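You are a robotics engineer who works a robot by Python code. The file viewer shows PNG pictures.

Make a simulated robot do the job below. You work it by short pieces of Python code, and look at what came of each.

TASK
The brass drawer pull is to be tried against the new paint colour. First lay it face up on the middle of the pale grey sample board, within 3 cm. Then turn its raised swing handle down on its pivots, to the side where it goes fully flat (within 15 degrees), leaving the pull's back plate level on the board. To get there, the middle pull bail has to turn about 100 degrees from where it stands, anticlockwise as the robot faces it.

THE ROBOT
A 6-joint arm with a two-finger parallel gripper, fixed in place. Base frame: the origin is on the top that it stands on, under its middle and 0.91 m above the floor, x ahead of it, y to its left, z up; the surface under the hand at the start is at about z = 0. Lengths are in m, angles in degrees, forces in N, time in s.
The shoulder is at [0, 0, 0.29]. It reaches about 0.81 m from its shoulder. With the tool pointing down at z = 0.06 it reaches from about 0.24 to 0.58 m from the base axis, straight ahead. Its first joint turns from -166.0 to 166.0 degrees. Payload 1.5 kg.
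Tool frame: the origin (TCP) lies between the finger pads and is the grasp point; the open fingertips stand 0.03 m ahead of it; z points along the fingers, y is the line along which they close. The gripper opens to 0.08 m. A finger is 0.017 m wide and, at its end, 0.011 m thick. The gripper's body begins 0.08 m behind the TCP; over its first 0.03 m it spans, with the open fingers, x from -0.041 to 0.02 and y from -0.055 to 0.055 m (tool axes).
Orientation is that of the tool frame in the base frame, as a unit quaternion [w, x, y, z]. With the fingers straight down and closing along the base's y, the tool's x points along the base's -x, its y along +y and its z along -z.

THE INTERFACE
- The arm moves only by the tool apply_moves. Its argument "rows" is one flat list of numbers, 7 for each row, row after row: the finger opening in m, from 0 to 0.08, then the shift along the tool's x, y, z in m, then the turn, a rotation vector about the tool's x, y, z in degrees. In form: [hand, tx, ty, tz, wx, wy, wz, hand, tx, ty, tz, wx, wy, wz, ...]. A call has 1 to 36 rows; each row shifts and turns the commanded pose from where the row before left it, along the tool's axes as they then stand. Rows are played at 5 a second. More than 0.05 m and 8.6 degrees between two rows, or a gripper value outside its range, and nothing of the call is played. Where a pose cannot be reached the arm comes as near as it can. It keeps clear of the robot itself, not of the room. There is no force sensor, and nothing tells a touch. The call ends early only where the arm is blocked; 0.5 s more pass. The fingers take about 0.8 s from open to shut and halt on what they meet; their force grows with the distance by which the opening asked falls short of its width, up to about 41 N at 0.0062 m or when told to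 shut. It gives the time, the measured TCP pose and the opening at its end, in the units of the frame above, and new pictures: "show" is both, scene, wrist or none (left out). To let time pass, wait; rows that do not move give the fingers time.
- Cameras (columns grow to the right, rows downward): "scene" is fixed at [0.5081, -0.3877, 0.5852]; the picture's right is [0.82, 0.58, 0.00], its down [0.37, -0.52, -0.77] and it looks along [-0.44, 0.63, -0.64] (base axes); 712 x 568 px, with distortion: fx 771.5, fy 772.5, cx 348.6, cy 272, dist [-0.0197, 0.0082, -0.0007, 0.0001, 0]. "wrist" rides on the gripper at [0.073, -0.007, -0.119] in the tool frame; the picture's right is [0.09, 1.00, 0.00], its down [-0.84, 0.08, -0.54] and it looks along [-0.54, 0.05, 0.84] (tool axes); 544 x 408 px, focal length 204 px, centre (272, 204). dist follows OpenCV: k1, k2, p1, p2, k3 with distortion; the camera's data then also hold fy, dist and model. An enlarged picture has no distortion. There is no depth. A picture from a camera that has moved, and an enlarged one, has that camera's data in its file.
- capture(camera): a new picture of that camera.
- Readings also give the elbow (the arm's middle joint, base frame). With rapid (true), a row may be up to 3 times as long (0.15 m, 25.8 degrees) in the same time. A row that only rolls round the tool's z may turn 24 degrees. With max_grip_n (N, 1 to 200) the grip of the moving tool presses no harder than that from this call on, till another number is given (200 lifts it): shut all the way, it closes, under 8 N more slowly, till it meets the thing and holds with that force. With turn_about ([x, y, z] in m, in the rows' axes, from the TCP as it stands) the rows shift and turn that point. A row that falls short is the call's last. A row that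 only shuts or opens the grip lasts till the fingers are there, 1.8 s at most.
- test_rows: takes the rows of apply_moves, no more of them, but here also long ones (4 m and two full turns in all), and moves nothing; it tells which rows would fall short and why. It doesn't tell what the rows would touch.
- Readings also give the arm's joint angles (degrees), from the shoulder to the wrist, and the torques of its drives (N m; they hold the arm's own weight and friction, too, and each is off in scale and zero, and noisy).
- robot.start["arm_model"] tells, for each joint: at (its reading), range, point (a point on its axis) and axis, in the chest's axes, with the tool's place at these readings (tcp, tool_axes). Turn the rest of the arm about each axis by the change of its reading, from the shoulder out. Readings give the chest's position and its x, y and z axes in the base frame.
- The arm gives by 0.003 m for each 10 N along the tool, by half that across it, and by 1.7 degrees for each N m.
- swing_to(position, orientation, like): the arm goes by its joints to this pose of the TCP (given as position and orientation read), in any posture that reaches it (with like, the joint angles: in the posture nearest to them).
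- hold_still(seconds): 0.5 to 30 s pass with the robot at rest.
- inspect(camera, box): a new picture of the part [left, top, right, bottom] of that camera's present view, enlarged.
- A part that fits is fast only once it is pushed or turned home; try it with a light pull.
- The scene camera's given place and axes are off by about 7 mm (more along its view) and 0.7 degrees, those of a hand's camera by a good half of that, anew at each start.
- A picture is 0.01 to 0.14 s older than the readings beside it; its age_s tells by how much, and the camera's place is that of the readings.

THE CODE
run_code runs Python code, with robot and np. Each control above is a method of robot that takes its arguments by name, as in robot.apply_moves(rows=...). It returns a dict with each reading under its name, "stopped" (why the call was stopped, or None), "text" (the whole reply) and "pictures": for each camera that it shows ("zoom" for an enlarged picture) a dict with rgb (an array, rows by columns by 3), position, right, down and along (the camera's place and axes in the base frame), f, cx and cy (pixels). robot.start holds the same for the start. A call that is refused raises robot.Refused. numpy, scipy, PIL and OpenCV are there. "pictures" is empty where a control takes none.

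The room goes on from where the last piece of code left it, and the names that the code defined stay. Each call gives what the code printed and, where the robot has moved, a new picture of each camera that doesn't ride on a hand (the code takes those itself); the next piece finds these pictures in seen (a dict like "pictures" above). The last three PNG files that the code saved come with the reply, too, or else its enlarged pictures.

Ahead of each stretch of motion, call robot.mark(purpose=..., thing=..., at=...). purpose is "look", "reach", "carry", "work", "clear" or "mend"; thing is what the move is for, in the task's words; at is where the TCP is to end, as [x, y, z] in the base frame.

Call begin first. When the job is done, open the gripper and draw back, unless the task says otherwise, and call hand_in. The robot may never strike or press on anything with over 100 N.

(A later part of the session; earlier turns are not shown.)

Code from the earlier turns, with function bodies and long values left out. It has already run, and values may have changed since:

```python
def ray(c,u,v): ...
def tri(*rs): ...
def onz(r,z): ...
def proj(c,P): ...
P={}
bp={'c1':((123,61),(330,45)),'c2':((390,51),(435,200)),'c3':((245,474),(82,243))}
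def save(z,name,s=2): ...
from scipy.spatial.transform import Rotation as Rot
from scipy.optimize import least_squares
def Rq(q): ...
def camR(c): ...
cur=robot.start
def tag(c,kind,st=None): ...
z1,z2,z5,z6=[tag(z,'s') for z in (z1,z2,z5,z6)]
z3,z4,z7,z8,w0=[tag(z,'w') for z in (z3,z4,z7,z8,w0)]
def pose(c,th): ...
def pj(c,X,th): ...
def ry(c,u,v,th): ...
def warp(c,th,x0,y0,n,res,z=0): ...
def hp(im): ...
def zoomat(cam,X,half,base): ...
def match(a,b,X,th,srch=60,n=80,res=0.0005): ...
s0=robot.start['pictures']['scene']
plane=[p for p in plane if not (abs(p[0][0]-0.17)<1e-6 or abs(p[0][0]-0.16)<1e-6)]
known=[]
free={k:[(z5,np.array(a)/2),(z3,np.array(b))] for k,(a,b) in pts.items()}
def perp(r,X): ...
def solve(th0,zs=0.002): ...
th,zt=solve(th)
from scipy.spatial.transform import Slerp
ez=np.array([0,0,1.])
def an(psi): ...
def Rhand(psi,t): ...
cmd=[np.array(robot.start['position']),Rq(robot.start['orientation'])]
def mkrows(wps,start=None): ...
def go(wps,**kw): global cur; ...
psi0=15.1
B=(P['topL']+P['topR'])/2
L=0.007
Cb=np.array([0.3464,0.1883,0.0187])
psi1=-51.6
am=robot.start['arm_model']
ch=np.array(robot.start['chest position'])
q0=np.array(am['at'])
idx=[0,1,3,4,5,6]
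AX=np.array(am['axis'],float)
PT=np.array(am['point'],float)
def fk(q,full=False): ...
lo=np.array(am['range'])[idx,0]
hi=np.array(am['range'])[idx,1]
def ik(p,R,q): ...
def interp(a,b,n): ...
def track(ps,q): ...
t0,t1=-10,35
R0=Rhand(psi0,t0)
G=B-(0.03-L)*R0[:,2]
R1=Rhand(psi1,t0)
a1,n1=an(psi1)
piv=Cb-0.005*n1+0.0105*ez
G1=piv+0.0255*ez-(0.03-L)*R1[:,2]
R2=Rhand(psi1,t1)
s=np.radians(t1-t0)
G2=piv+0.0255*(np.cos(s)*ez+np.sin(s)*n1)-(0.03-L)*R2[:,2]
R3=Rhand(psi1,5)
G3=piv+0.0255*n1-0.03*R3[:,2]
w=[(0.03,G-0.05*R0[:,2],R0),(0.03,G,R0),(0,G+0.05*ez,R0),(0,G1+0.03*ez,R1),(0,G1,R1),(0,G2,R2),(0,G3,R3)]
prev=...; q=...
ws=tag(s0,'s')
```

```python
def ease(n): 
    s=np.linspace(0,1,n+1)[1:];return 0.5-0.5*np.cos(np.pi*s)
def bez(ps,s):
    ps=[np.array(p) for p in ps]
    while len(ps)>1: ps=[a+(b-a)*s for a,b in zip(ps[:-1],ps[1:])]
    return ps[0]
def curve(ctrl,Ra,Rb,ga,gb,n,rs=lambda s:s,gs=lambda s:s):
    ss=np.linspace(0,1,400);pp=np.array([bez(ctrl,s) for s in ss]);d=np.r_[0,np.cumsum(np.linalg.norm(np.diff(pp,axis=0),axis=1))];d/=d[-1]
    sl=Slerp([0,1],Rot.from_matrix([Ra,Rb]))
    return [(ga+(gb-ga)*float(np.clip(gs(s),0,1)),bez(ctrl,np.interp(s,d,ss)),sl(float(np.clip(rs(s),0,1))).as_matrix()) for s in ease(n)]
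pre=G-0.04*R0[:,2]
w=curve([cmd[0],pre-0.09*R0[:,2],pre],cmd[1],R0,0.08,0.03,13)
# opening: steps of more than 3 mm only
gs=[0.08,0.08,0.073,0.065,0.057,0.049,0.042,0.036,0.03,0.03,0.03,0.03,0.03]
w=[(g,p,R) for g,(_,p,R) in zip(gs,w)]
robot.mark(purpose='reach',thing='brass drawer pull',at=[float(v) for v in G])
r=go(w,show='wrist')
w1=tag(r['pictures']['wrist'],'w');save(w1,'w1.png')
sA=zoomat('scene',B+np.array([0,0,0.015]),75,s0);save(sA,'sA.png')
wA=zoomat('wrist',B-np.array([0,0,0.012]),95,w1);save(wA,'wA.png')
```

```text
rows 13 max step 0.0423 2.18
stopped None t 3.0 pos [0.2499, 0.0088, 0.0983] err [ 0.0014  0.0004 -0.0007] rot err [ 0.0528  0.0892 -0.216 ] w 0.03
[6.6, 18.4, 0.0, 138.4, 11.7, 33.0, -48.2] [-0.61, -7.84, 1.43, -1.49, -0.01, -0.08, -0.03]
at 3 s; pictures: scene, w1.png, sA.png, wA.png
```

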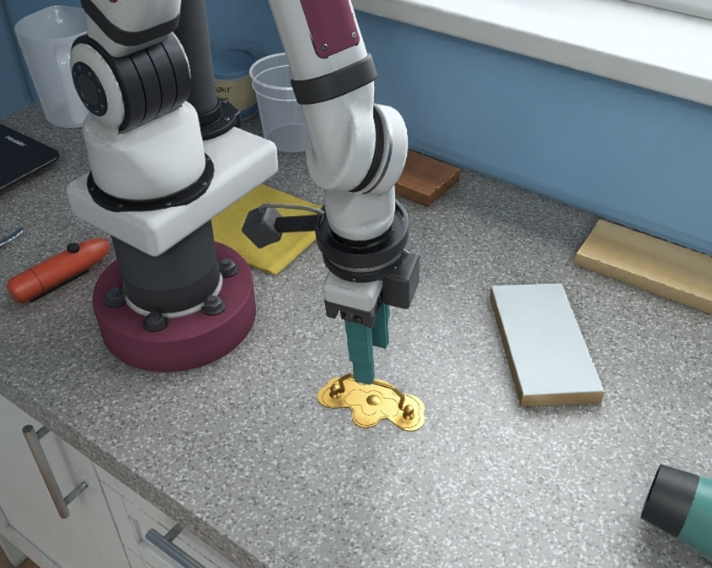

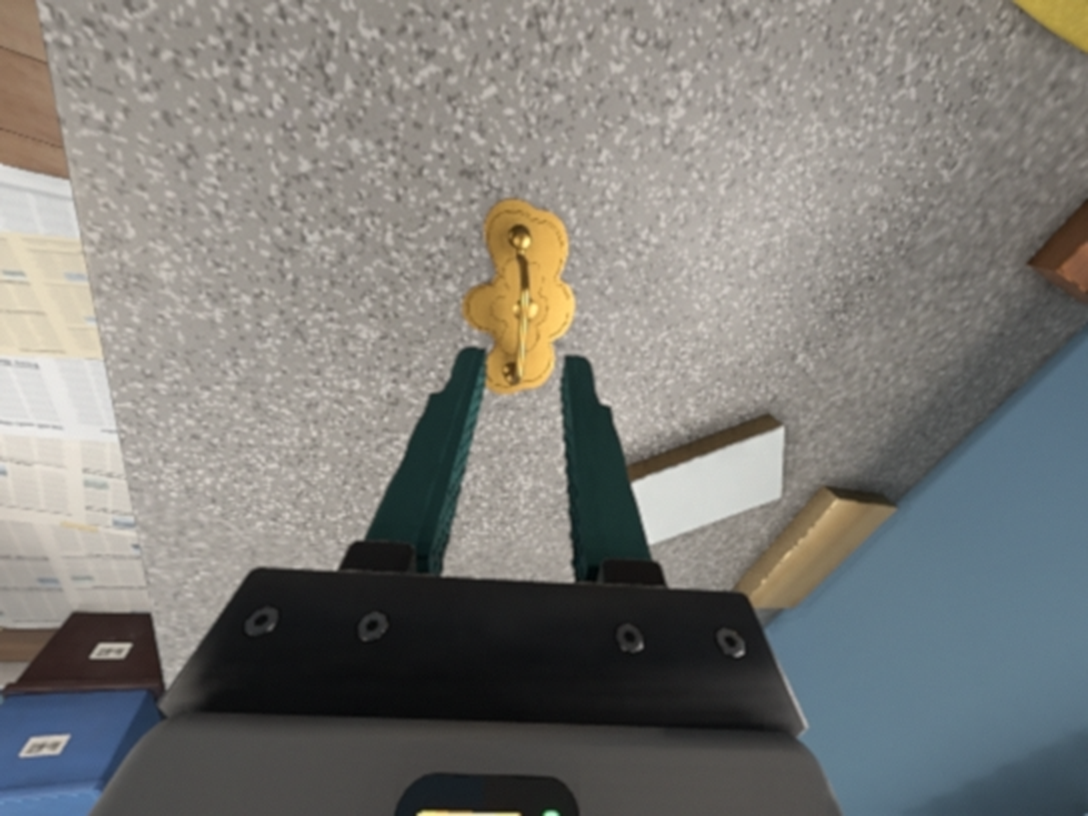

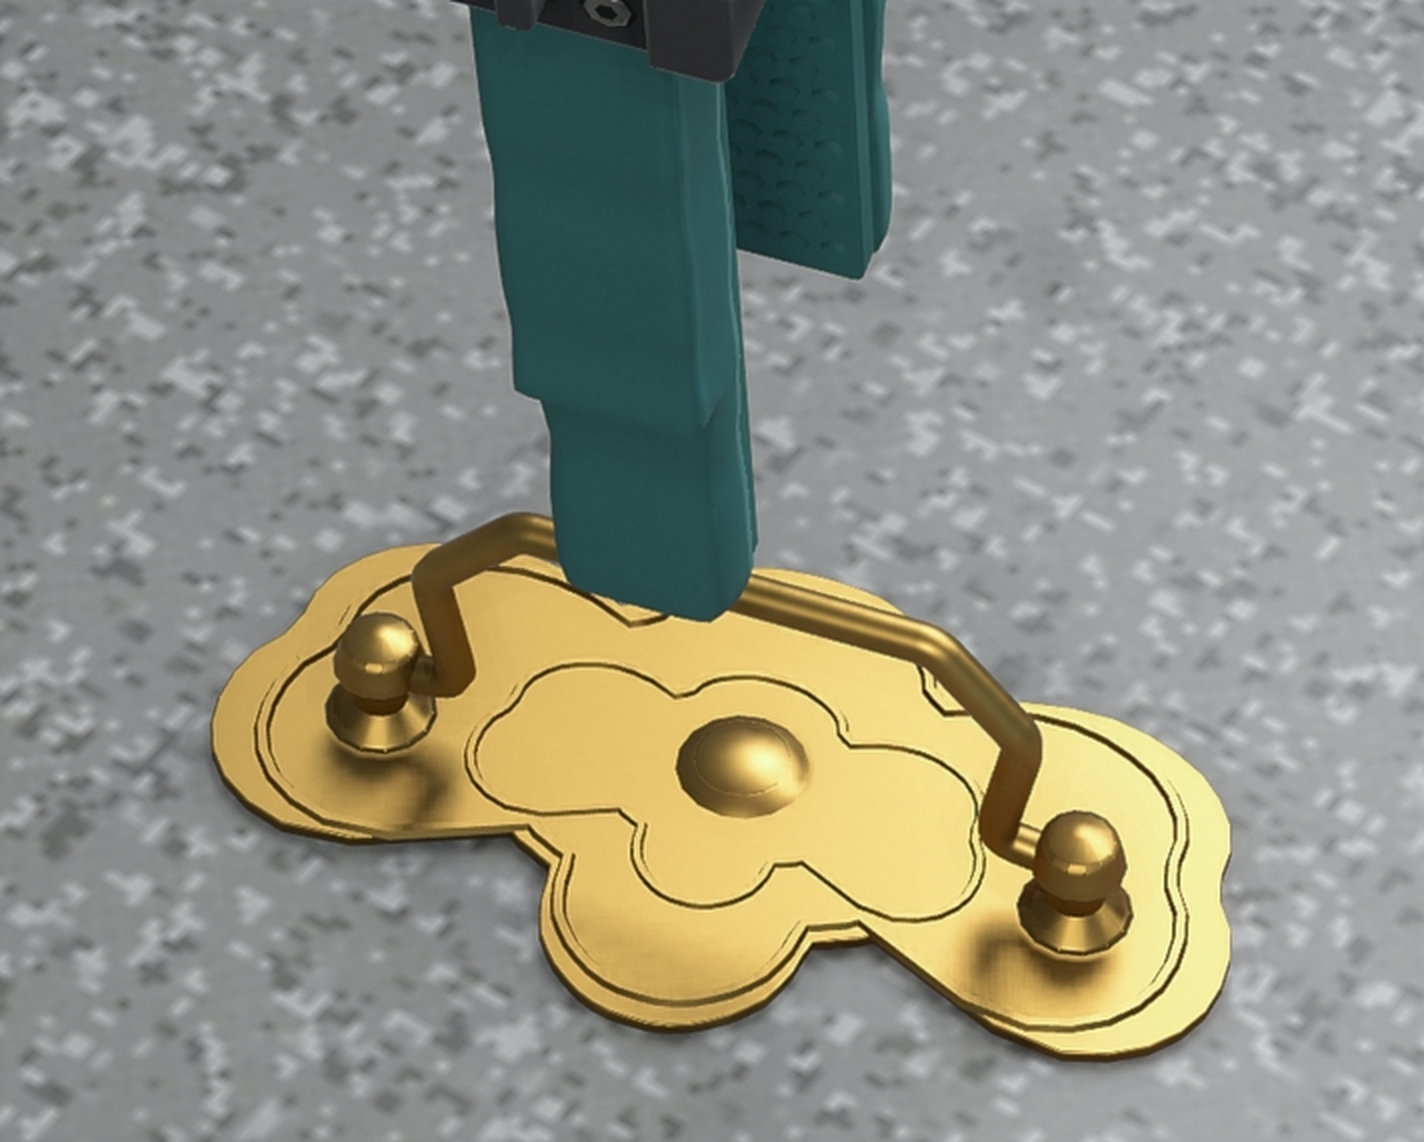

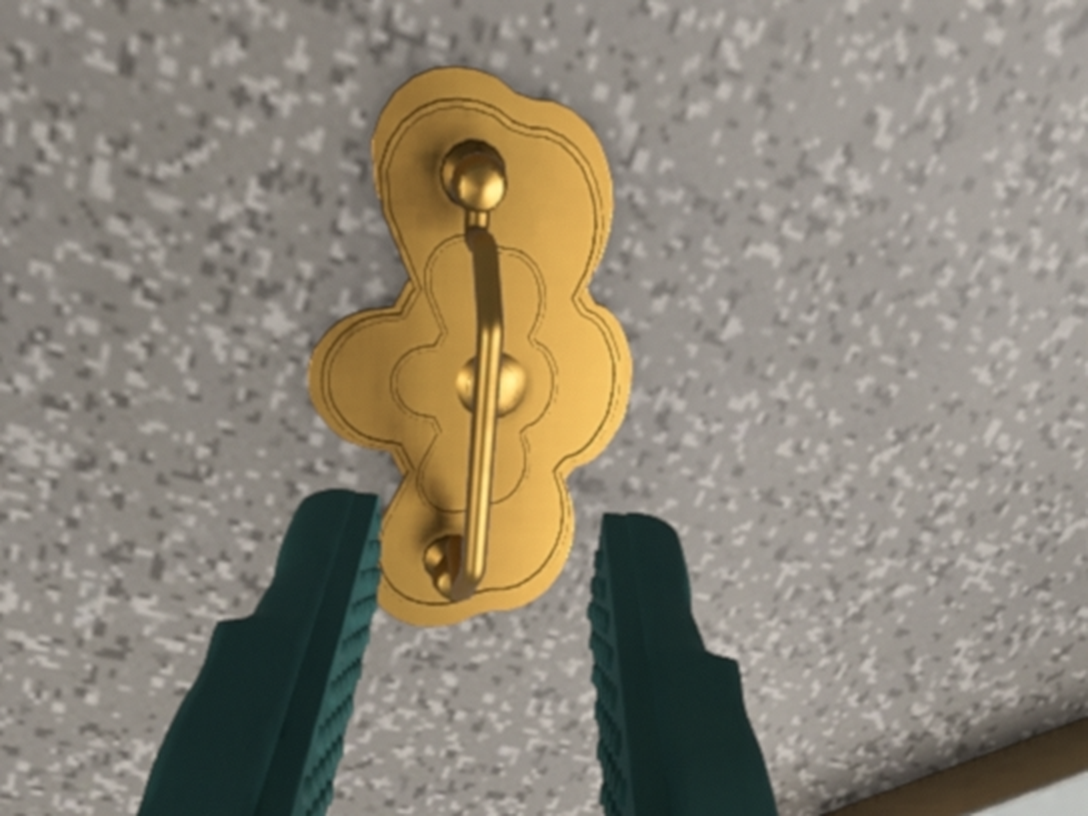

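```python
Rt=Rq(cur['orientation']);pt=np.array(cur['position'])
for X in [(0.17,-0.03),(0.2,0.07),(0.27,0.09),(0.33,0.06),(0.31,-0.04),(0.22,-0.05),(0.27,-0.08),(0.23,0.14),(0.34,-0.08),(0.2,-0.09)]:
    X=np.array([*X,zt]);a=zoomat('scene',X,90,s0);b=zoomat('wrist',X,80,w1)
    mx,d,ua,ub=match(a,b,X,th,srch=20);print(X,round(mx,2),d)
    if mx>0.8: plane.append((X,[(a,ua),(b,ub)]))
for c,uv,o in [(wA,(377,494),(0.0085,-0.015)),(wA,(604,513),(0.0085,0.015)),(sA,(862,280),(-0.0085,0.015))]:
    X=pt+Rt@np.array([o[0],o[1],0.03]);print(2*pj(c,X,th),uv);known.append((X,c,np.array(uv)/2,0.0005))
for k,uv in {'ballL':(478,184),'topL':(490,336),'topR':(474,577),'dome':(492,383)}.items():
    print(k,2*pj(wA,P[k],th),uv)
    free[k].append((wA,np.array(uv)/2))
th,zt=solve(th);print(th)
for k,obs in free.items():
    P[k],e=tri(*[ry(c,*uv,th) for c,uv in obs]);print(k,P[k],np.array(e))
for X,c,uv,s in known: print(perp(ry(c,*uv,th),X))
M0=(P['ballL']+P['ballR'])/2;d=P['ballR']-P['ballL'];psi0=np.degrees(np.arctan2(d[1],d[0]));a0,n0=an(psi0)
B=(P['topL']+P['topR'])/2;print('psi',psi0,'pivot',M0,'bar',B,'lean',np.degrees(np.arctan2((B-M0)@n0,(B-M0)[2])))
for uv in [(309,375),(632,375),(460,67),(612,190),(372,160),(430,627)]:
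    X=onz(ry(wA,uv[0]/2,uv[1]/2,th),zt+0.0015);print(uv,((X-M0)@a0).round(4),((X-M0)@n0).round(4))
zb=np.mean([P[k][2] for k in bp])
cs=np.array([onz(ry(z2,*uv,th),zb) for uv in [(123,61),(390,51),(245,474),(552,461)]]);print(cs,cs.mean(0),zb-zt)
d=cs[2]+cs[3]-cs[0]-cs[1];print(np.degrees(np.arctan2(d[1],d[0])))
```

```text
[ 0.17   -0.03    0.0013] 0.98 [ 0.0016 -0.0059  0.    ]
[0.2    0.07   0.0013] 0.19 [ 0.0013 -0.0065  0.    ]
[0.27   0.09   0.0013] 0.37 [ 0.0003 -0.0073  0.    ]
[0.33   0.06   0.0013] 0.73 [-0.     -0.0069  0.    ]
[ 0.31   -0.04    0.0013] 0.96 [ 0.0006 -0.0058  0.    ]
[ 0.22   -0.05    0.0013] 0.95 [ 0.0013 -0.0057  0.    ]
[ 0.27   -0.08    0.0013] 0.98 [ 0.001  -0.0055  0.    ]
[0.23   0.14   0.0013] 0.96 [ 0.0007 -0.008   0.    ]
[ 0.34   -0.08    0.0013] 0.98 [ 0.0006 -0.0055  0.    ]
[ 0.2    -0.09    0.0013] 0.99 [ 0.0015 -0.0055  0.    ]
[[412.2936 496.9814]] (377, 494)
[[626.7531 515.6507]] (604, 513)
[[861.6609 309.3505]] (862, 280)
ballL [[515.9925 188.2   ]] (478, 184)
topL [[531.7595 331.3257]] (490, 336)
topR [[509.3731 578.245 ]] (474, 577)
dome [[527.9379 390.1326]] (492, 383)
cost 63.064344803549126 z -0.0024953995931644123 sd [0.0017 0.001  0.0014 0.0016 0.0022 0.0017 0.0005 0.0004 0.0006 0.0012
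 0.0018 0.0014 0.0005]
[ 0.0123 -0.0089  0.0043 -0.0079 -0.0032  0.013   0.0042  0.0083 -0.0004
  0.0041  0.0022 -0.0063]
ballL [0.2102 0.0055 0.0081] [0.0001 0.0001 0.    ]
ballR [0.2839 0.0262 0.0077] [0.0003 0.0003]
dome [ 0.2453  0.0221 -0.001 ] [0.0004 0.0002 0.0005]
topL [0.2266 0.0099 0.0337] [0.0004 0.0006 0.0009]
topR [0.2689 0.0215 0.0342] [0.0004 0.0002 0.0003]
shL [0.2172 0.0062 0.0233] [0. 0.]
shR [0.278  0.0241 0.0231] [0.0002 0.0002]
elL [0.2183 0.0085 0.0072] [0.0001 0.0001]
elR [0.2765 0.0232 0.0077] [0.0001 0.0001]
c1 [0.2667 0.2261 0.0145] [0.0001 0.0001]
c2 [0.3293 0.275  0.0157] [0.0004 0.0004]
c3 [0.3677 0.1014 0.015 ] [0.0001 0.0001]
[-0.0008 -0.0017  0.0001]
[-0.0001 -0.0018  0.0004]
[ 0.0003 -0.0025 -0.0005]
[ 0.0004 -0.0027 -0.0005]
[-0.0004 -0.0002 -0.0002]
[-0.0001 -0.0003 -0.0006]
[-0.0007  0.0026  0.0002]
[-0.0001  0.0009  0.0003]
[-0.0003  0.0011  0.0011]
psi 15.690021521969609 pivot [0.2471 0.0159 0.0079] bar [0.2478 0.0157 0.0339] lean -0.7553908513292874
(309, 375) -0.001 -0.0287
(632, 375) -0.0028 0.0338
(460, 67) -0.0548 -0.0029
(612, 190) -0.0369 0.0255
(372, 160) -0.0394 -0.0173
(430, 627) 0.0547 -0.0041
[[0.267  0.2255 0.015 ]
 [0.3294 0.276  0.015 ]
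 [0.3676 0.1013 0.015 ]
 [0.4294 0.1513 0.015 ]] [0.3484 0.1885 0.015 ] 0.01753940067304975
-51.121230721853685
at 3 s; pictures: 063_zoom.png, 064_zoom.png, 065_zoom.png
```

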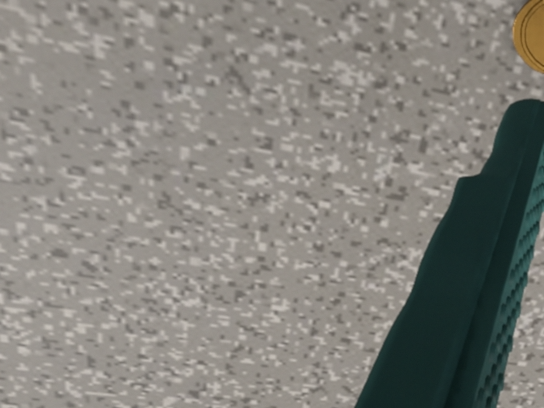

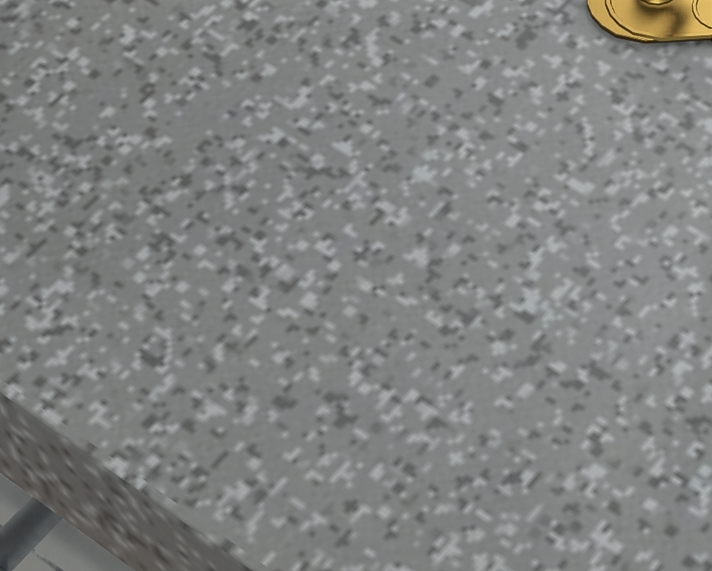

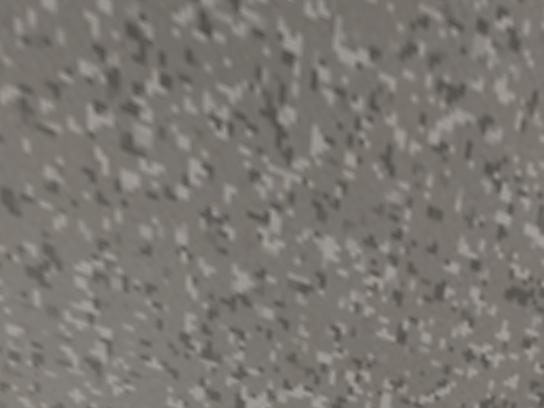

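```python
for c in (w0,z3,z7,w1,wA):
    print(c['Rt'].T@(c['position']-c['pt']),c['Rt'].T@c['right'],c['Rt'].T@c['along'],c['f'],c['cx'],c['cy'])
# fingertip rays in the camera's own frame
for c,uv in [(z7,(565,198)),(z8,(457,237)),(wA,(377,494)),(wA,(604,513))]:
    print((uv[0]/2-c['cx'])/c['f'],(uv[1]/2-c['cy'])/c['f'])
r=robot.inspect(camera='wrist',box=[215,155,305,223]); z9=tag(r['pictures']['zoom'],'w'); save(z9,'z9.png')
print(z9['position'],wA['position'],w1['position'],z9['f'],z9['cx'],z9['cy'])
print(cur['text'])
```

```text
[ 0.0734 -0.0056 -0.1186] [ 0.0919  0.9957 -0.0038] [-0.5413  0.0531  0.8391] 203.6 272.0 204.0
[ 0.0734 -0.0056 -0.1186] [ 0.0919  0.9957 -0.0038] [-0.5413  0.0531  0.8391] 847.5 1025.6 766.0
[ 0.0734 -0.0056 -0.1186] [ 0.0919  0.9957 -0.0038] [-0.5413  0.0531  0.8391] 1221.4 644.0 294.0
[ 0.0739 -0.0093 -0.1191] [ 0.0958  0.9953 -0.0003] [-0.5406  0.0522  0.8397] 203.6 272.0 204.0
[ 0.0739 -0.0093 -0.1191] [ 0.0958  0.9953 -0.0003] [-0.5406  0.0522  0.8397] 582.9 272.0 332.8
-0.2959718355984935 -0.15965285737678073
0.20018012117242506 -0.11912559358113639
-0.14324927088694459 -0.14719505918682452
0.0514668039114771 -0.1308972379481901
[ 0.1863 -0.0391  0.214 ] [ 0.1863 -0.0391  0.214 ] [ 0.1863 -0.0391  0.214 ] 1221.4 344.0 294.0
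time_s: 3.0
position: [0.2499, 0.0088, 0.0983]
orientation: [-0.012, -0.129, 0.988, 0.087]
gripper_width: 0.03
joint angles: [6.6, 18.4, 0.0, 138.4, 11.7, 33.0, -48.2]
joint torques: [-0.61, -7.84, 1.43, -1.49, -0.01, -0.08, -0.03]
elbow: [0.123, -0.0147, 0.5631]
joints allow a turn about the tool's z of: [220.0, -120.0]
chest position: [0.0007, -0.0002, 0.2907]
chest axes: [[1.0, 0.0, 0.0], [0.0, 1.0, 0.0], [0.0, 0.0, 1.0]]
at 3 s; pictures: z9.png
```

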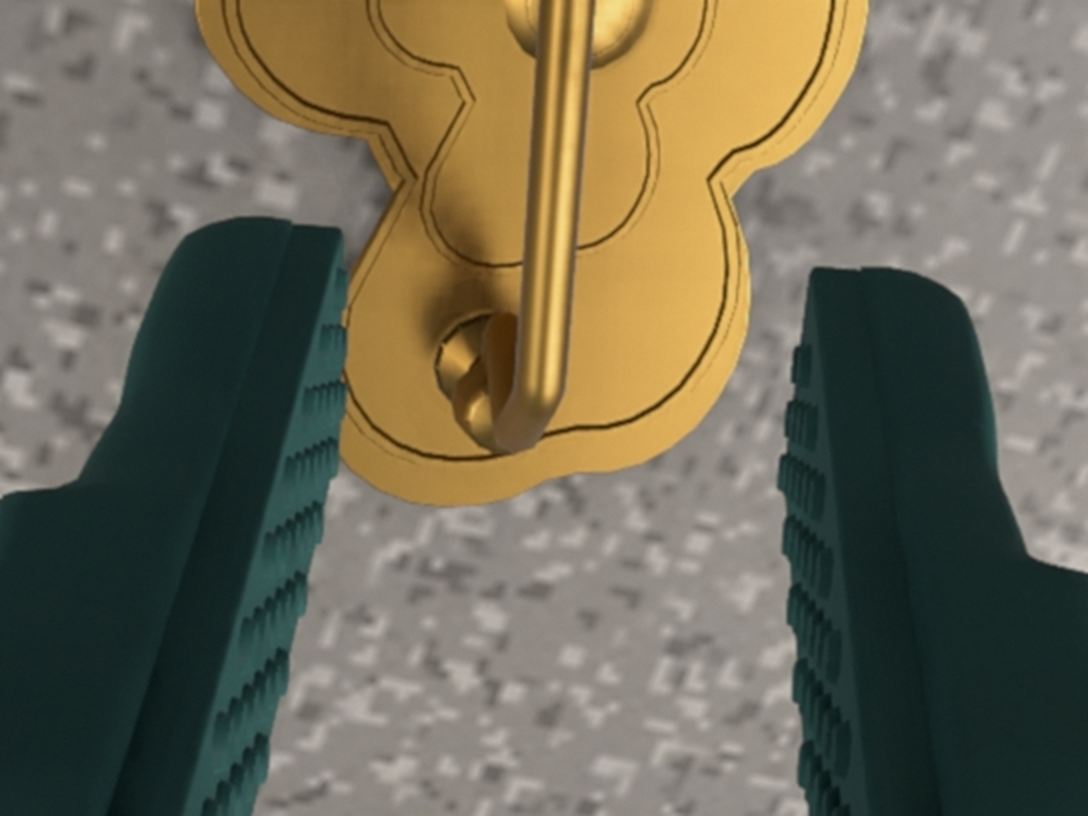

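```python
mp=np.array([0.0734,-0.007,-0.119]);mR=np.stack([[0.093,0.9955,-0.002],[-0.836,0.077,-0.543],[-0.541,0.0526,0.8394]],1);U,_,Vt=np.linalg.svd(mR);mR=U@Vt
stops=[]
def addstop(pc,Rc,st,cam):
    Rr=Rq(st['orientation']);Rcam=camR(cam)@mR.T
    R=Rot.from_matrix([Rc,Rr,Rcam]).mean().as_matrix()
    p=np.mean([pc,st['position'],cam['position']-R@mp],0)
    stops.append((p,R));return len(stops)-1
addstop(np.array(robot.start['position']),Rq(robot.start['orientation']),robot.start,w0)
addstop(cmd[0],cmd[1],cur,w1)
def allcams():
    for X,obs in plane:
        for c,uv in obs: yield c
    for obs in free.values():
        for c,uv in obs: yield c
for c in list(allcams())+[z7,z8,z9,w0,w1,wA]:
    if c['kind']=='w': c['k']=0 if c['pt'][1]>0.2 else 1
def toolpose(k,th):
    p,R=stops[k];d=th[12+6*k:18+6*k]
    if len(d)<6: return p,R
    return p+d[:3],Rot.from_rotvec(d[3:]).as_matrix()@R
sR=camR(s0)
def pose(c,th):
    if c['kind']=='s': return Rot.from_rotvec(th[3:6]).as_matrix()@sR,s0['position']+th[0:3]
    p,R=toolpose(c['k'],th)
    return R@Rot.from_rotvec(th[9:12]).as_matrix()@mR,p+R@(mp+th[6:9])
e=0.0009
known=[(0,(0.0085,-0.04-e,0.03),z7,(565,198)),(0,(-0.0085,-0.04-e,0.03),z7,(581,412)),(0,(0.0085,0.04+e,0.03),z8,(457,237)),(0,(-0.0085,0.04+e,0.03),z8,(411,452)),
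(0,(0.0085,0.04+e,0.03),z6,(690,600)),(0,(-0.0085,0.04+e,0.03),z6,(878,648)),
(1,(0.0085,-0.015-e,0.03),z9,(340,228)),(1,(0.0085,0.015+e,0.03),z9,(812,267)),(1,(-0.0085,0.015+e,0.03),sA,(862,280))]
def solve(th0,zs=0.002):
    N=12+6*len(stops);x0=np.zeros(N+1);x0[:len(th0)]=th0
    def res(x):
        th=x[:N];z=x[N];out=[th[0:3]/0.007,th[3:6]/0.01,th[6:9]/0.004,th[9:12]/0.006,[z/zs]]
        for k in range(len(stops)): out+=[th[12+6*k:15+6*k]/0.0008,th[15+6*k:18+6*k]/0.003]
        for X,obs in plane:
            rs=[ry(c,*uv,th) for c,uv in obs]
            Y=np.mean([onz(r,z) for r in rs],0)
            for r in rs: out.append(perp(r,Y)/0.0002)
        for k,obs in free.items():
            rs=[ry(c,*uv,th) for c,uv in obs];Y,_=tri(*rs)
            for r in rs: out.append(perp(r,Y)/0.0005)
        for k,o,c,uv in known:
            p,R=toolpose(k,th);out.append(perp(ry(c,uv[0]/2,uv[1]/2,th),p+R@np.array(o))/0.0003)
        return np.concatenate(out)
    s=least_squares(res,x0,x_scale=0.005,max_nfev=15)
    print('cost',s.cost,'z',s.x[N])
    return s.x[:N],s.x[N]
th,zt=solve(th);print(th.reshape(-1,6))
for k,obs in free.items():
    P[k],er=tri(*[ry(c,*uv,th) for c,uv in obs]);print(k,P[k],np.array(er))
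for k,o,c,uv in known:
    p,R=toolpose(k,th);print(perp(ry(c,uv[0]/2,uv[1]/2,th),p+R@np.array(o)))
M0=(P['ballL']+P['ballR'])/2;d=P['ballR']-P['ballL'];psi0=np.degrees(np.arctan2(d[1],d[0]));a0,n0=an(psi0)
B=(P['topL']+P['topR'])/2;print('psi',psi0,'pivot',M0,'bar',B,'lean',np.degrees(np.arctan2((B-M0)@n0,(B-M0)[2])))
zb=np.mean([P[k][2] for k in bp])
cs=np.array([onz(ry(z2,*uv,th),zb) for uv in [(123,61),(390,51),(245,474),(552,461)]]);print(cs,cs.mean(0),zb-zt)
d=cs[2]+cs[3]-cs[0]-cs[1];print(np.degrees(np.arctan2(d[1],d[0])))
p,R=toolpose(1,th);print('tool true-cmd',p-cmd[0],np.degrees(Rot.from_matrix(R@cmd[1].T).as_rotvec()),'bar in tool',R.T@(B-p))
save(z9,'z9.png',1)
```

```text
cost 13.11005043200011 z -0.00037849252085722835
[[ 0.0096 -0.0066  0.0024 -0.0084  0.0007  0.0084]
 [ 0.0055  0.007  -0.0013 -0.0022 -0.0009 -0.002 ]
 [ 0.0002 -0.0001  0.0001 -0.0007  0.0008 -0.0003]
 [-0.0003  0.0002 -0.0001  0.0017 -0.0011  0.0001]]
ballL [0.2088 0.0067 0.0103] [0.0001 0.0001 0.    ]
ballR [0.2823 0.0267 0.0099] [0.0004 0.0004]
dome [0.2438 0.023  0.0013] [0.0003 0.0001 0.0004]
topL [0.2251 0.0109 0.0358] [0.0002 0.0006 0.0008]
topR [0.2674 0.0222 0.0363] [0.0002 0.0002 0.0003]
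shL [0.2158 0.0073 0.0255] [0.0001 0.0001]
shR [0.2764 0.0247 0.0252] [0.0001 0.0001]
elL [0.217  0.0095 0.0095] [0.0001 0.0001]
elR [0.2749 0.0238 0.0099] [0. 0.]
c1 [0.2661 0.2255 0.0166] [0.0002 0.0002]
c2 [0.3287 0.2739 0.0176] [0.0003 0.0003]
c3 [0.3661 0.1009 0.0171] [0.0001 0.0001]
[-0.0002 -0.0001 -0.0001]
[ 0.0003 -0.0001  0.0002]
[0.     0.0001 0.    ]
[-0.0001 -0.0001 -0.0001]
[-0.0002  0.      0.0002]
[ 0.0002 -0.     -0.0002]
[-0.0001  0.0001 -0.    ]
[-0.0001  0.0001  0.    ]
[0.0001 0.0001 0.    ]
psi 15.25999187566843 pivot [0.2456 0.0167 0.0101] bar [0.2463 0.0165 0.0361] lean -0.8721603951464646
[[0.2665 0.225  0.0171]
 [0.3288 0.2747 0.0171]
 [0.366  0.1008 0.0171]
 [0.4277 0.15   0.0171]] [0.3472 0.1876 0.0171] 0.017473064778597815
-51.430330367703704
tool true-cmd [ 0.0006 -0.0003 -0.0007] [ 0.0983 -0.0196 -0.0888] bar in tool [ 0.0007 -0.0022  0.0628]
at 3 s; pictures: z9.png
```

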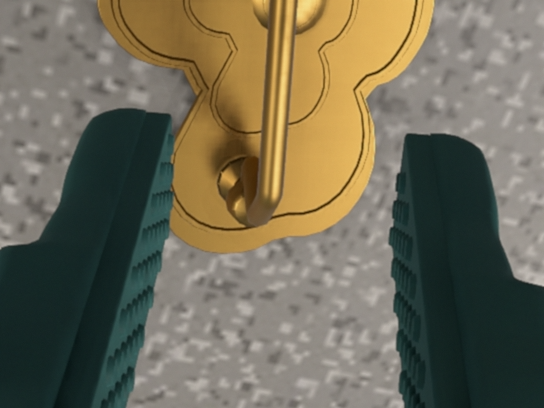

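```python
R0=Rhand(psi0,t0);G=B-(0.03-L)*R0[:,2]
pa=cmd[0].copy()
w=curve([pa,G-0.015*R0[:,2],G],cmd[1],R0,0.03,0.03,5)
w=[(g,p,R) for g,(_,p,R) in zip([0.03,0.026,0.022,0.018,0.018],w)]
w+=[(0.018,G,R0),(0.0,G,R0),(0.0,G,R0)]
robot.mark(purpose='reach',thing='brass drawer pull',at=[float(v) for v in G])
r=go(w,show='wrist',max_grip_n=25)
def wtag(c):
    c=tag(c,'w');c['k']=len(stops)-1;return c
addstop(cmd[0],cmd[1],cur,r['pictures']['wrist'])
def wz(box): return wtag(robot.inspect(camera='wrist',box=box)['pictures']['zoom'])
def sz(box): return tag(robot.inspect(camera='scene',box=box)['pictures']['zoom'],'s')
wB=wz([180,95,350,222]);save(wB,'wB.png')
sB=sz([305,340,440,448]);save(sB,'sB.png')
```

```text
rows 8 max step 0.0125 0.05
stopped None t 6.0 pos [0.2485, 0.0128, 0.0591] err [0.0012 0.0001 0.0004] rot err [-0.0591  0.0642 -0.2615] w 0.0029
[5.5, 26.6, 0.0, 139.1, 22.5, 23.2, -53.7] [-0.34, -7.67, 1.28, -1.49, 0.09, 0.0, -0.05]
at 6 s; pictures: scene, wB.png, sB.png
```

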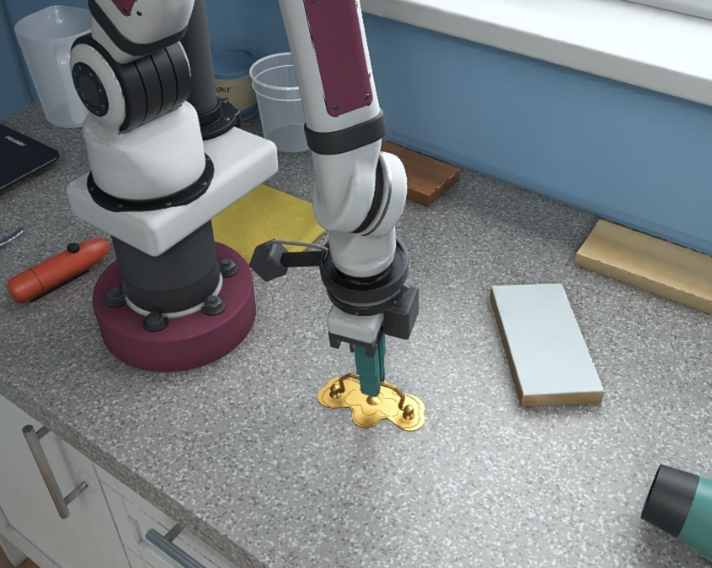

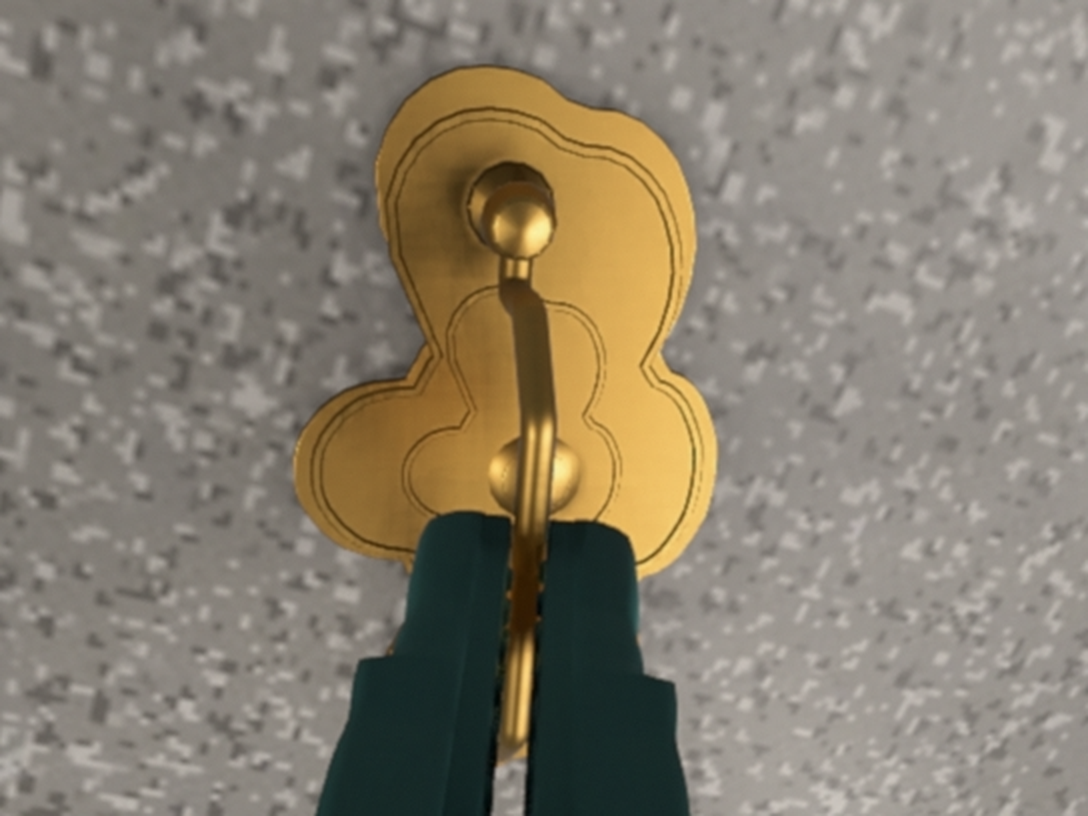

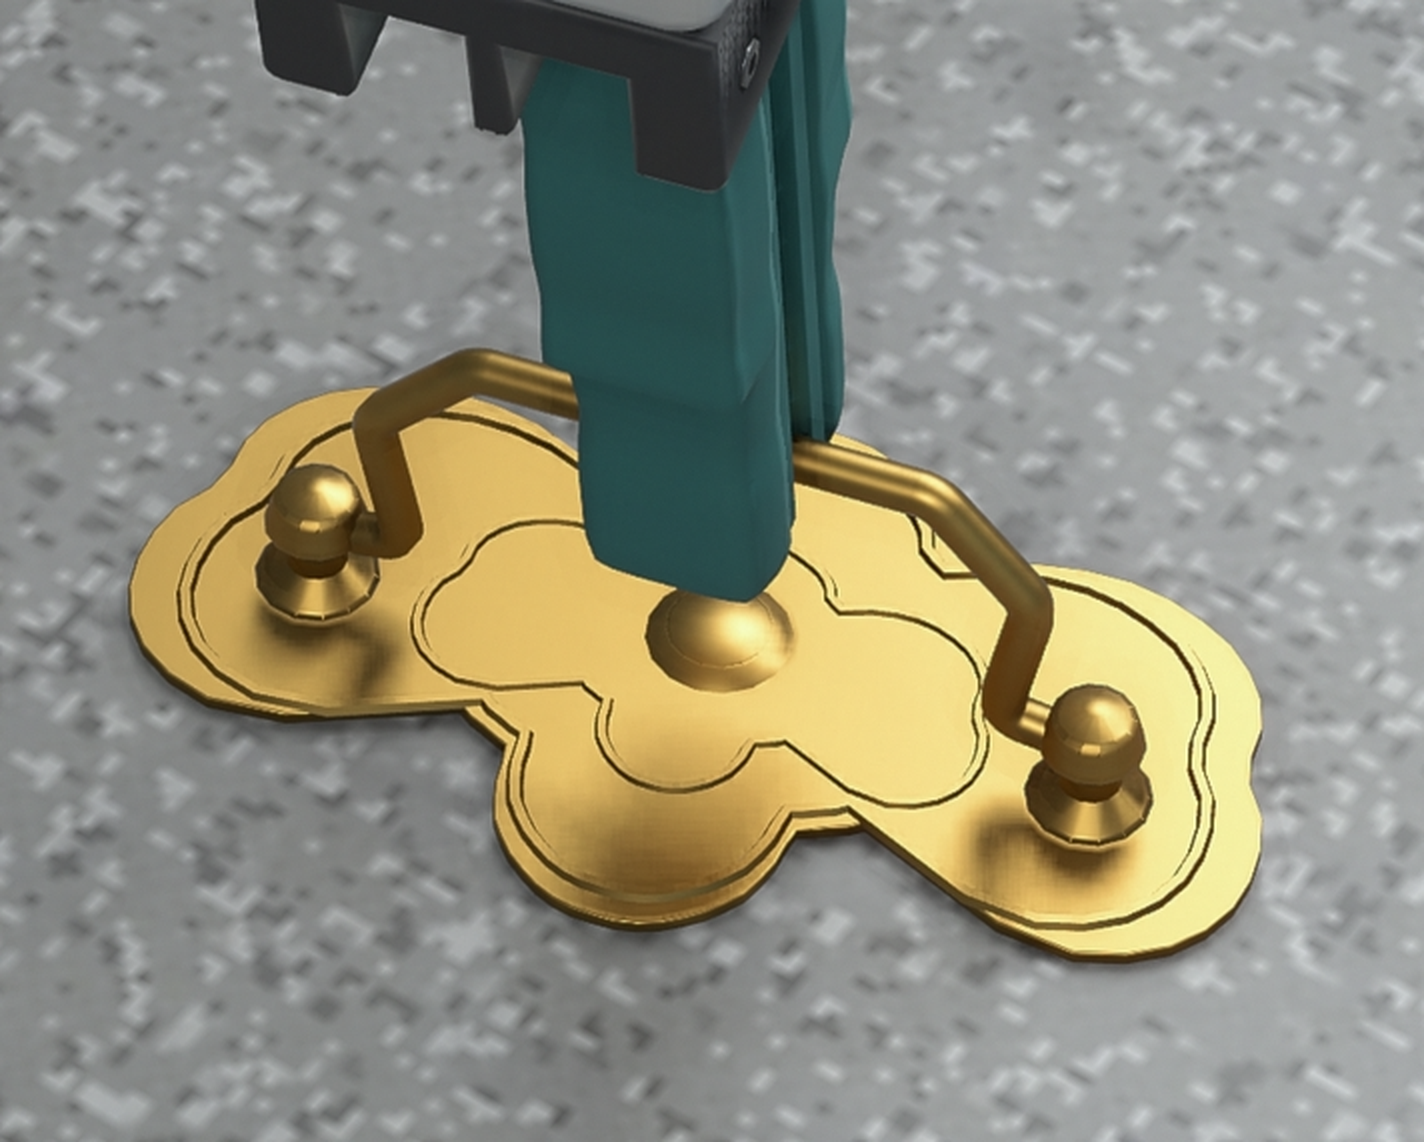

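```python
Cb=cs.mean(0);psi1=-51.4;a1,n1=an(psi1);hb=zb-zt
pivT=cmd[1].T@(M0-cmd[0]);print('pivot in tool',pivT)
piv=Cb-0.004*n1;piv[2]=M0[2]+hb
R1=Rhand(psi1,t0);G1=piv-R1@pivT
hov=G1+0.008*ez
sm=lambda s:(lambda u:u*u*(3-2*u))(np.clip((s-0.05)/0.87,0,1))
w=curve([cmd[0],cmd[0]+0.075*ez,hov+0.055*ez,hov],cmd[1],R1,0,0,18,rs=sm)
M=np.array(mkrows(w)).reshape(-1,7);print(np.linalg.norm(M[:,4:],axis=1).round(1));print(np.array([p for _,p,_ in w]))
print(robot.test_rows(rows=mkrows(w))['text'])
if np.linalg.norm(M[:,4:],axis=1).max()>8.5:
    w=curve([cmd[0],cmd[0]+0.075*ez,hov+0.055*ez,hov],cmd[1],R1,0,0,18,rs=lambda s:(s-0.04)/0.92)
robot.mark(purpose='carry',thing='brass drawer pull',at=[float(v) for v in G1])
r=go(w,show='wrist')
addstop(cmd[0],cmd[1],cur,r['pictures']['wrist'])
wC=wz([180,95,350,222]);save(wC,'wC.png')
sC=sz([465,270,640,410]);save(sC,'sC.png')
```

```text
pivot in tool [ 0.0006 -0.0041  0.0486]
[0.  0.  0.1 1.  2.8 5.  7.2 9.  9.9 9.8 8.6 6.6 4.3 2.  0.4 0.  0.  0. ]
[[0.2473 0.0127 0.0605]
 [0.2476 0.0132 0.0658]
 [0.2488 0.0153 0.0742]
 [0.2517 0.0205 0.0845]
 [0.2567 0.0295 0.0948]
 [0.2636 0.0421 0.1039]
 [0.272  0.0572 0.1111]
 [0.2813 0.0741 0.1164]
 [0.2912 0.0919 0.1196]
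 [0.3012 0.1099 0.1209]
 [0.3109 0.1274 0.1202]
 [0.3199 0.1436 0.1175]
 [0.3278 0.1579 0.113 ]
 [0.3341 0.1694 0.1066]
 [0.3385 0.1772 0.0988]
 [0.3405 0.1809 0.0912]
 [0.341  0.1819 0.086 ]
 [0.3411 0.1819 0.0842]]
every row is in reach
rows 18 max step 0.0206 6.29
stopped None t 10.1 pos [0.3427, 0.1816, 0.0842] err [ 0.0016 -0.0003  0.    ] rot err [ 0.1374 -0.0921  0.0228] w 0.0029
[-26.7, 30.9, 0.0, 118.4, -0.2, 24.0, 66.7] [-0.28, -9.81, 1.33, -2.47, 0.03, -0.32, 0.01]
at 10 s; pictures: scene, wC.png, sC.png
```

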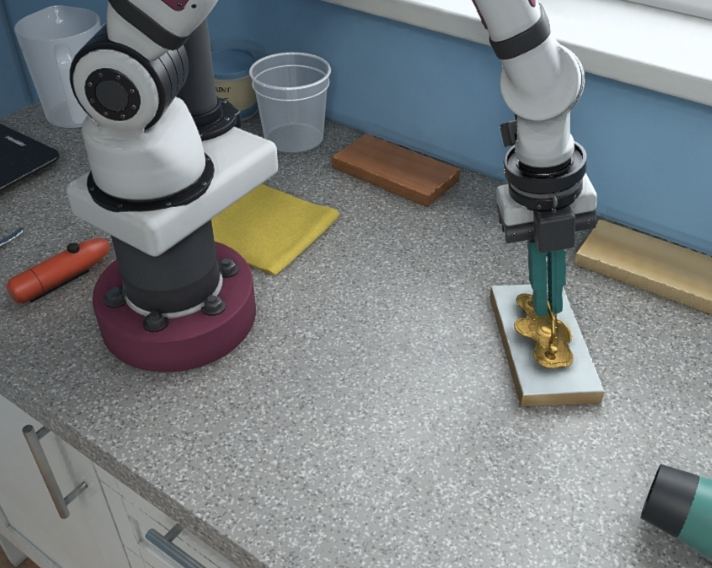

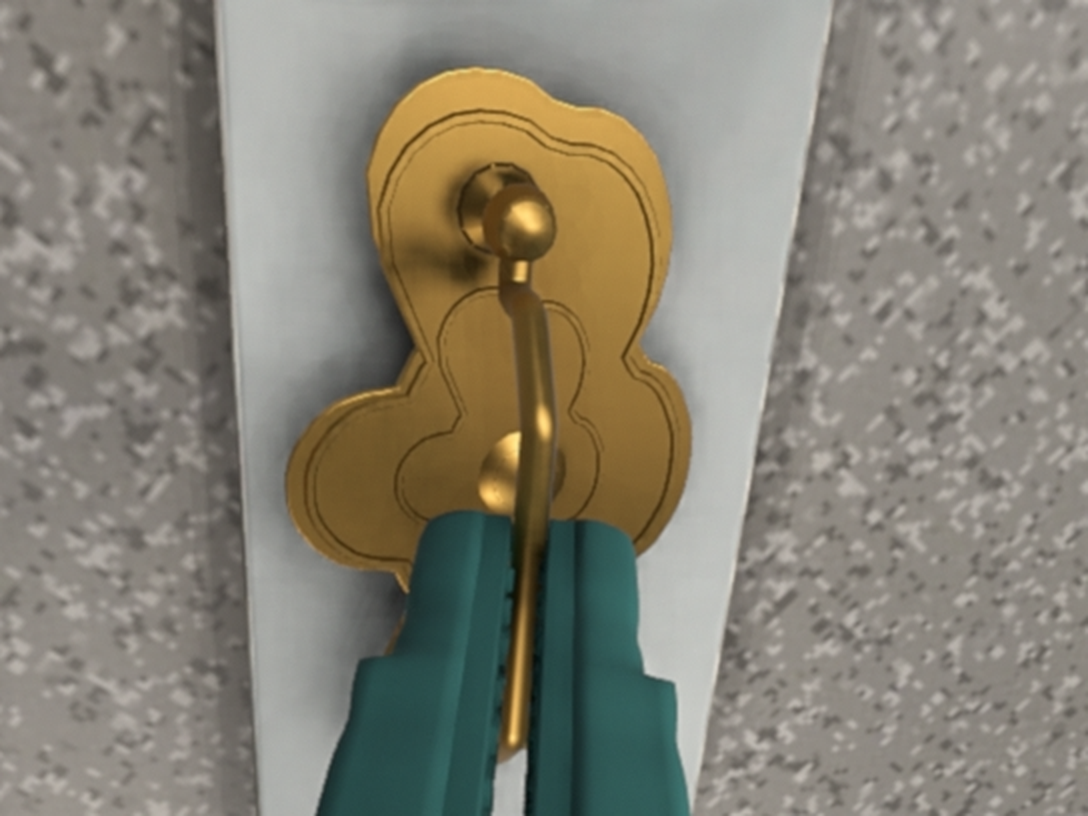

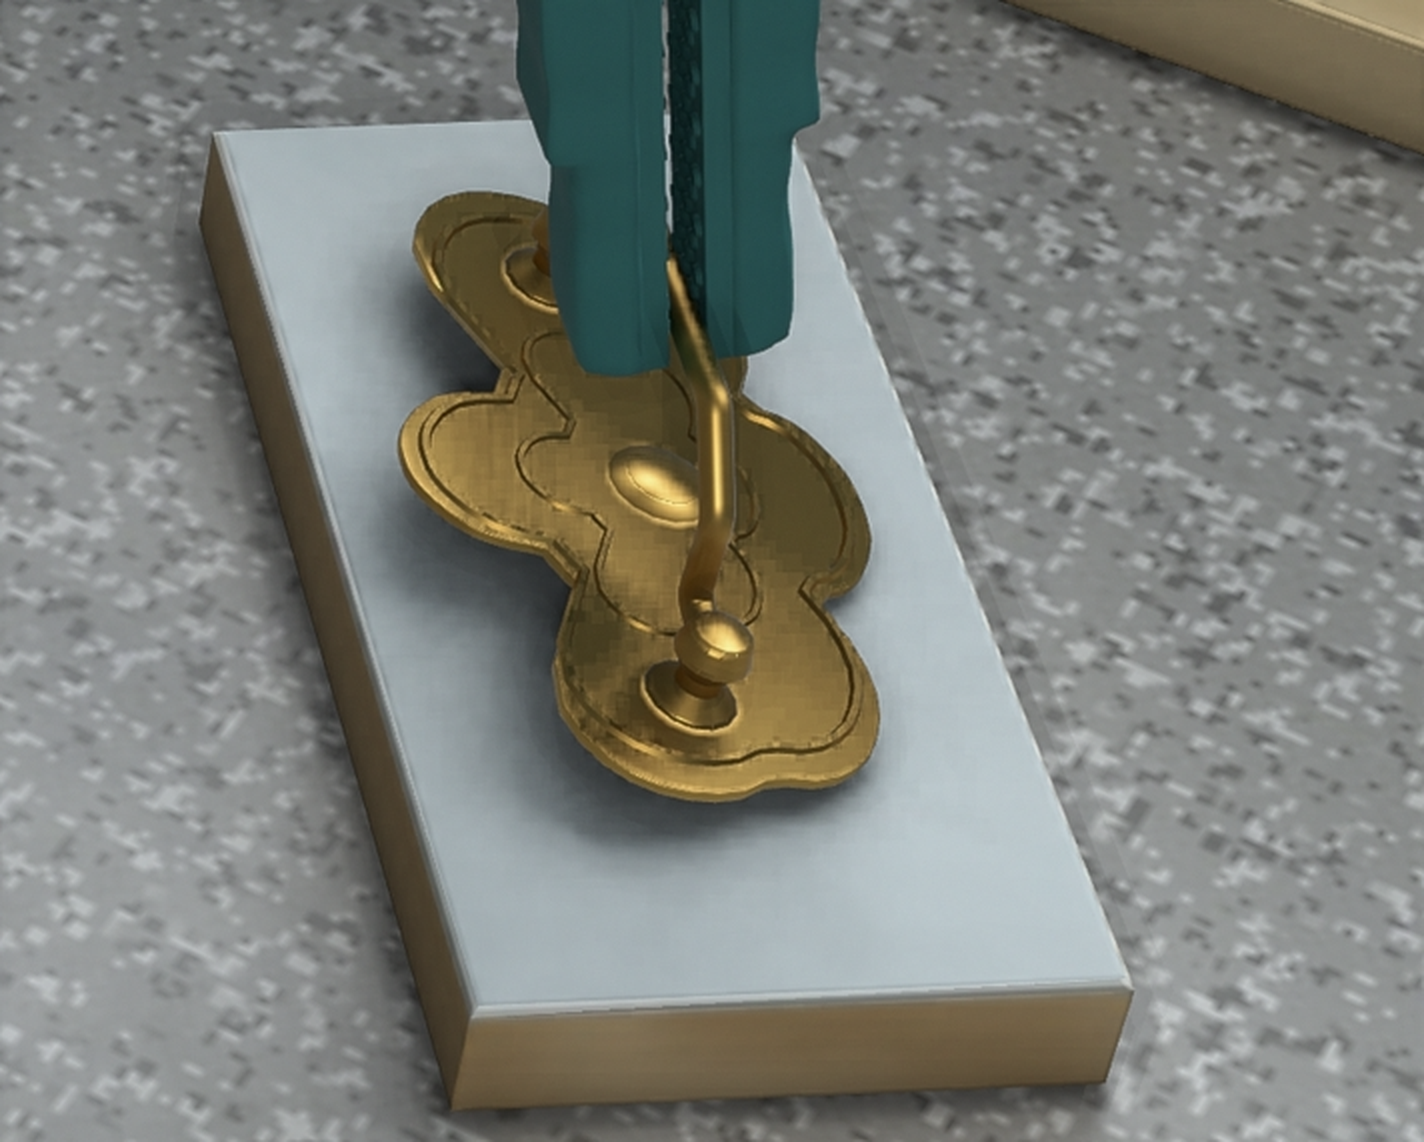

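```python
bR=Rhand(psi0,t0).T@(P['ballR']-G)
print('ballR predicted',2*pj(sC,cmd[0]+cmd[1]@bR,th),'seen (714,647)')
for uv in [(216,20),(258,800),(830,20),(708,780)]:
    X=onz(ry(wC,uv[0]/2,uv[1]/2,th),zb);print('board edge n',((X-Cb)@n1).round(4))
end=G1-0.0003*ez
w=[(0.0,cmd[0]+(end-cmd[0])*s,R1) for s in ease(4)]+[(0.0,end,R1),(0.0,end,R1)]
robot.mark(purpose='carry',thing='brass drawer pull',at=[float(v) for v in end])
r=go(w,show='wrist')
addstop(cmd[0],cmd[1],cur,r['pictures']['wrist'])
wD=wz([180,95,350,222]);save(wD,'wD.png')
sD=sz([465,270,640,410]);save(sD,'sD.png')
```

```text
ballR predicted [[708.1518 642.8032]] seen (714,647)
board edge n -0.0401
board edge n -0.04
board edge n 0.0391
board edge n 0.0412
rows 6 max step 0.0029 0.0
stopped None t 11.4 pos [0.3408, 0.183, 0.0791] err [-0.0003  0.0011  0.0032] rot err [ 0.1999 -0.2489 -0.0313] w 0.0029
[-27.0, 32.0, 0.0, 118.5, 0.4, 22.6, 67.1] [-0.68, -8.0, 1.31, -1.6, 0.04, -0.04, 0.0]
at 11 s; pictures: scene, wD.png, sD.png
```

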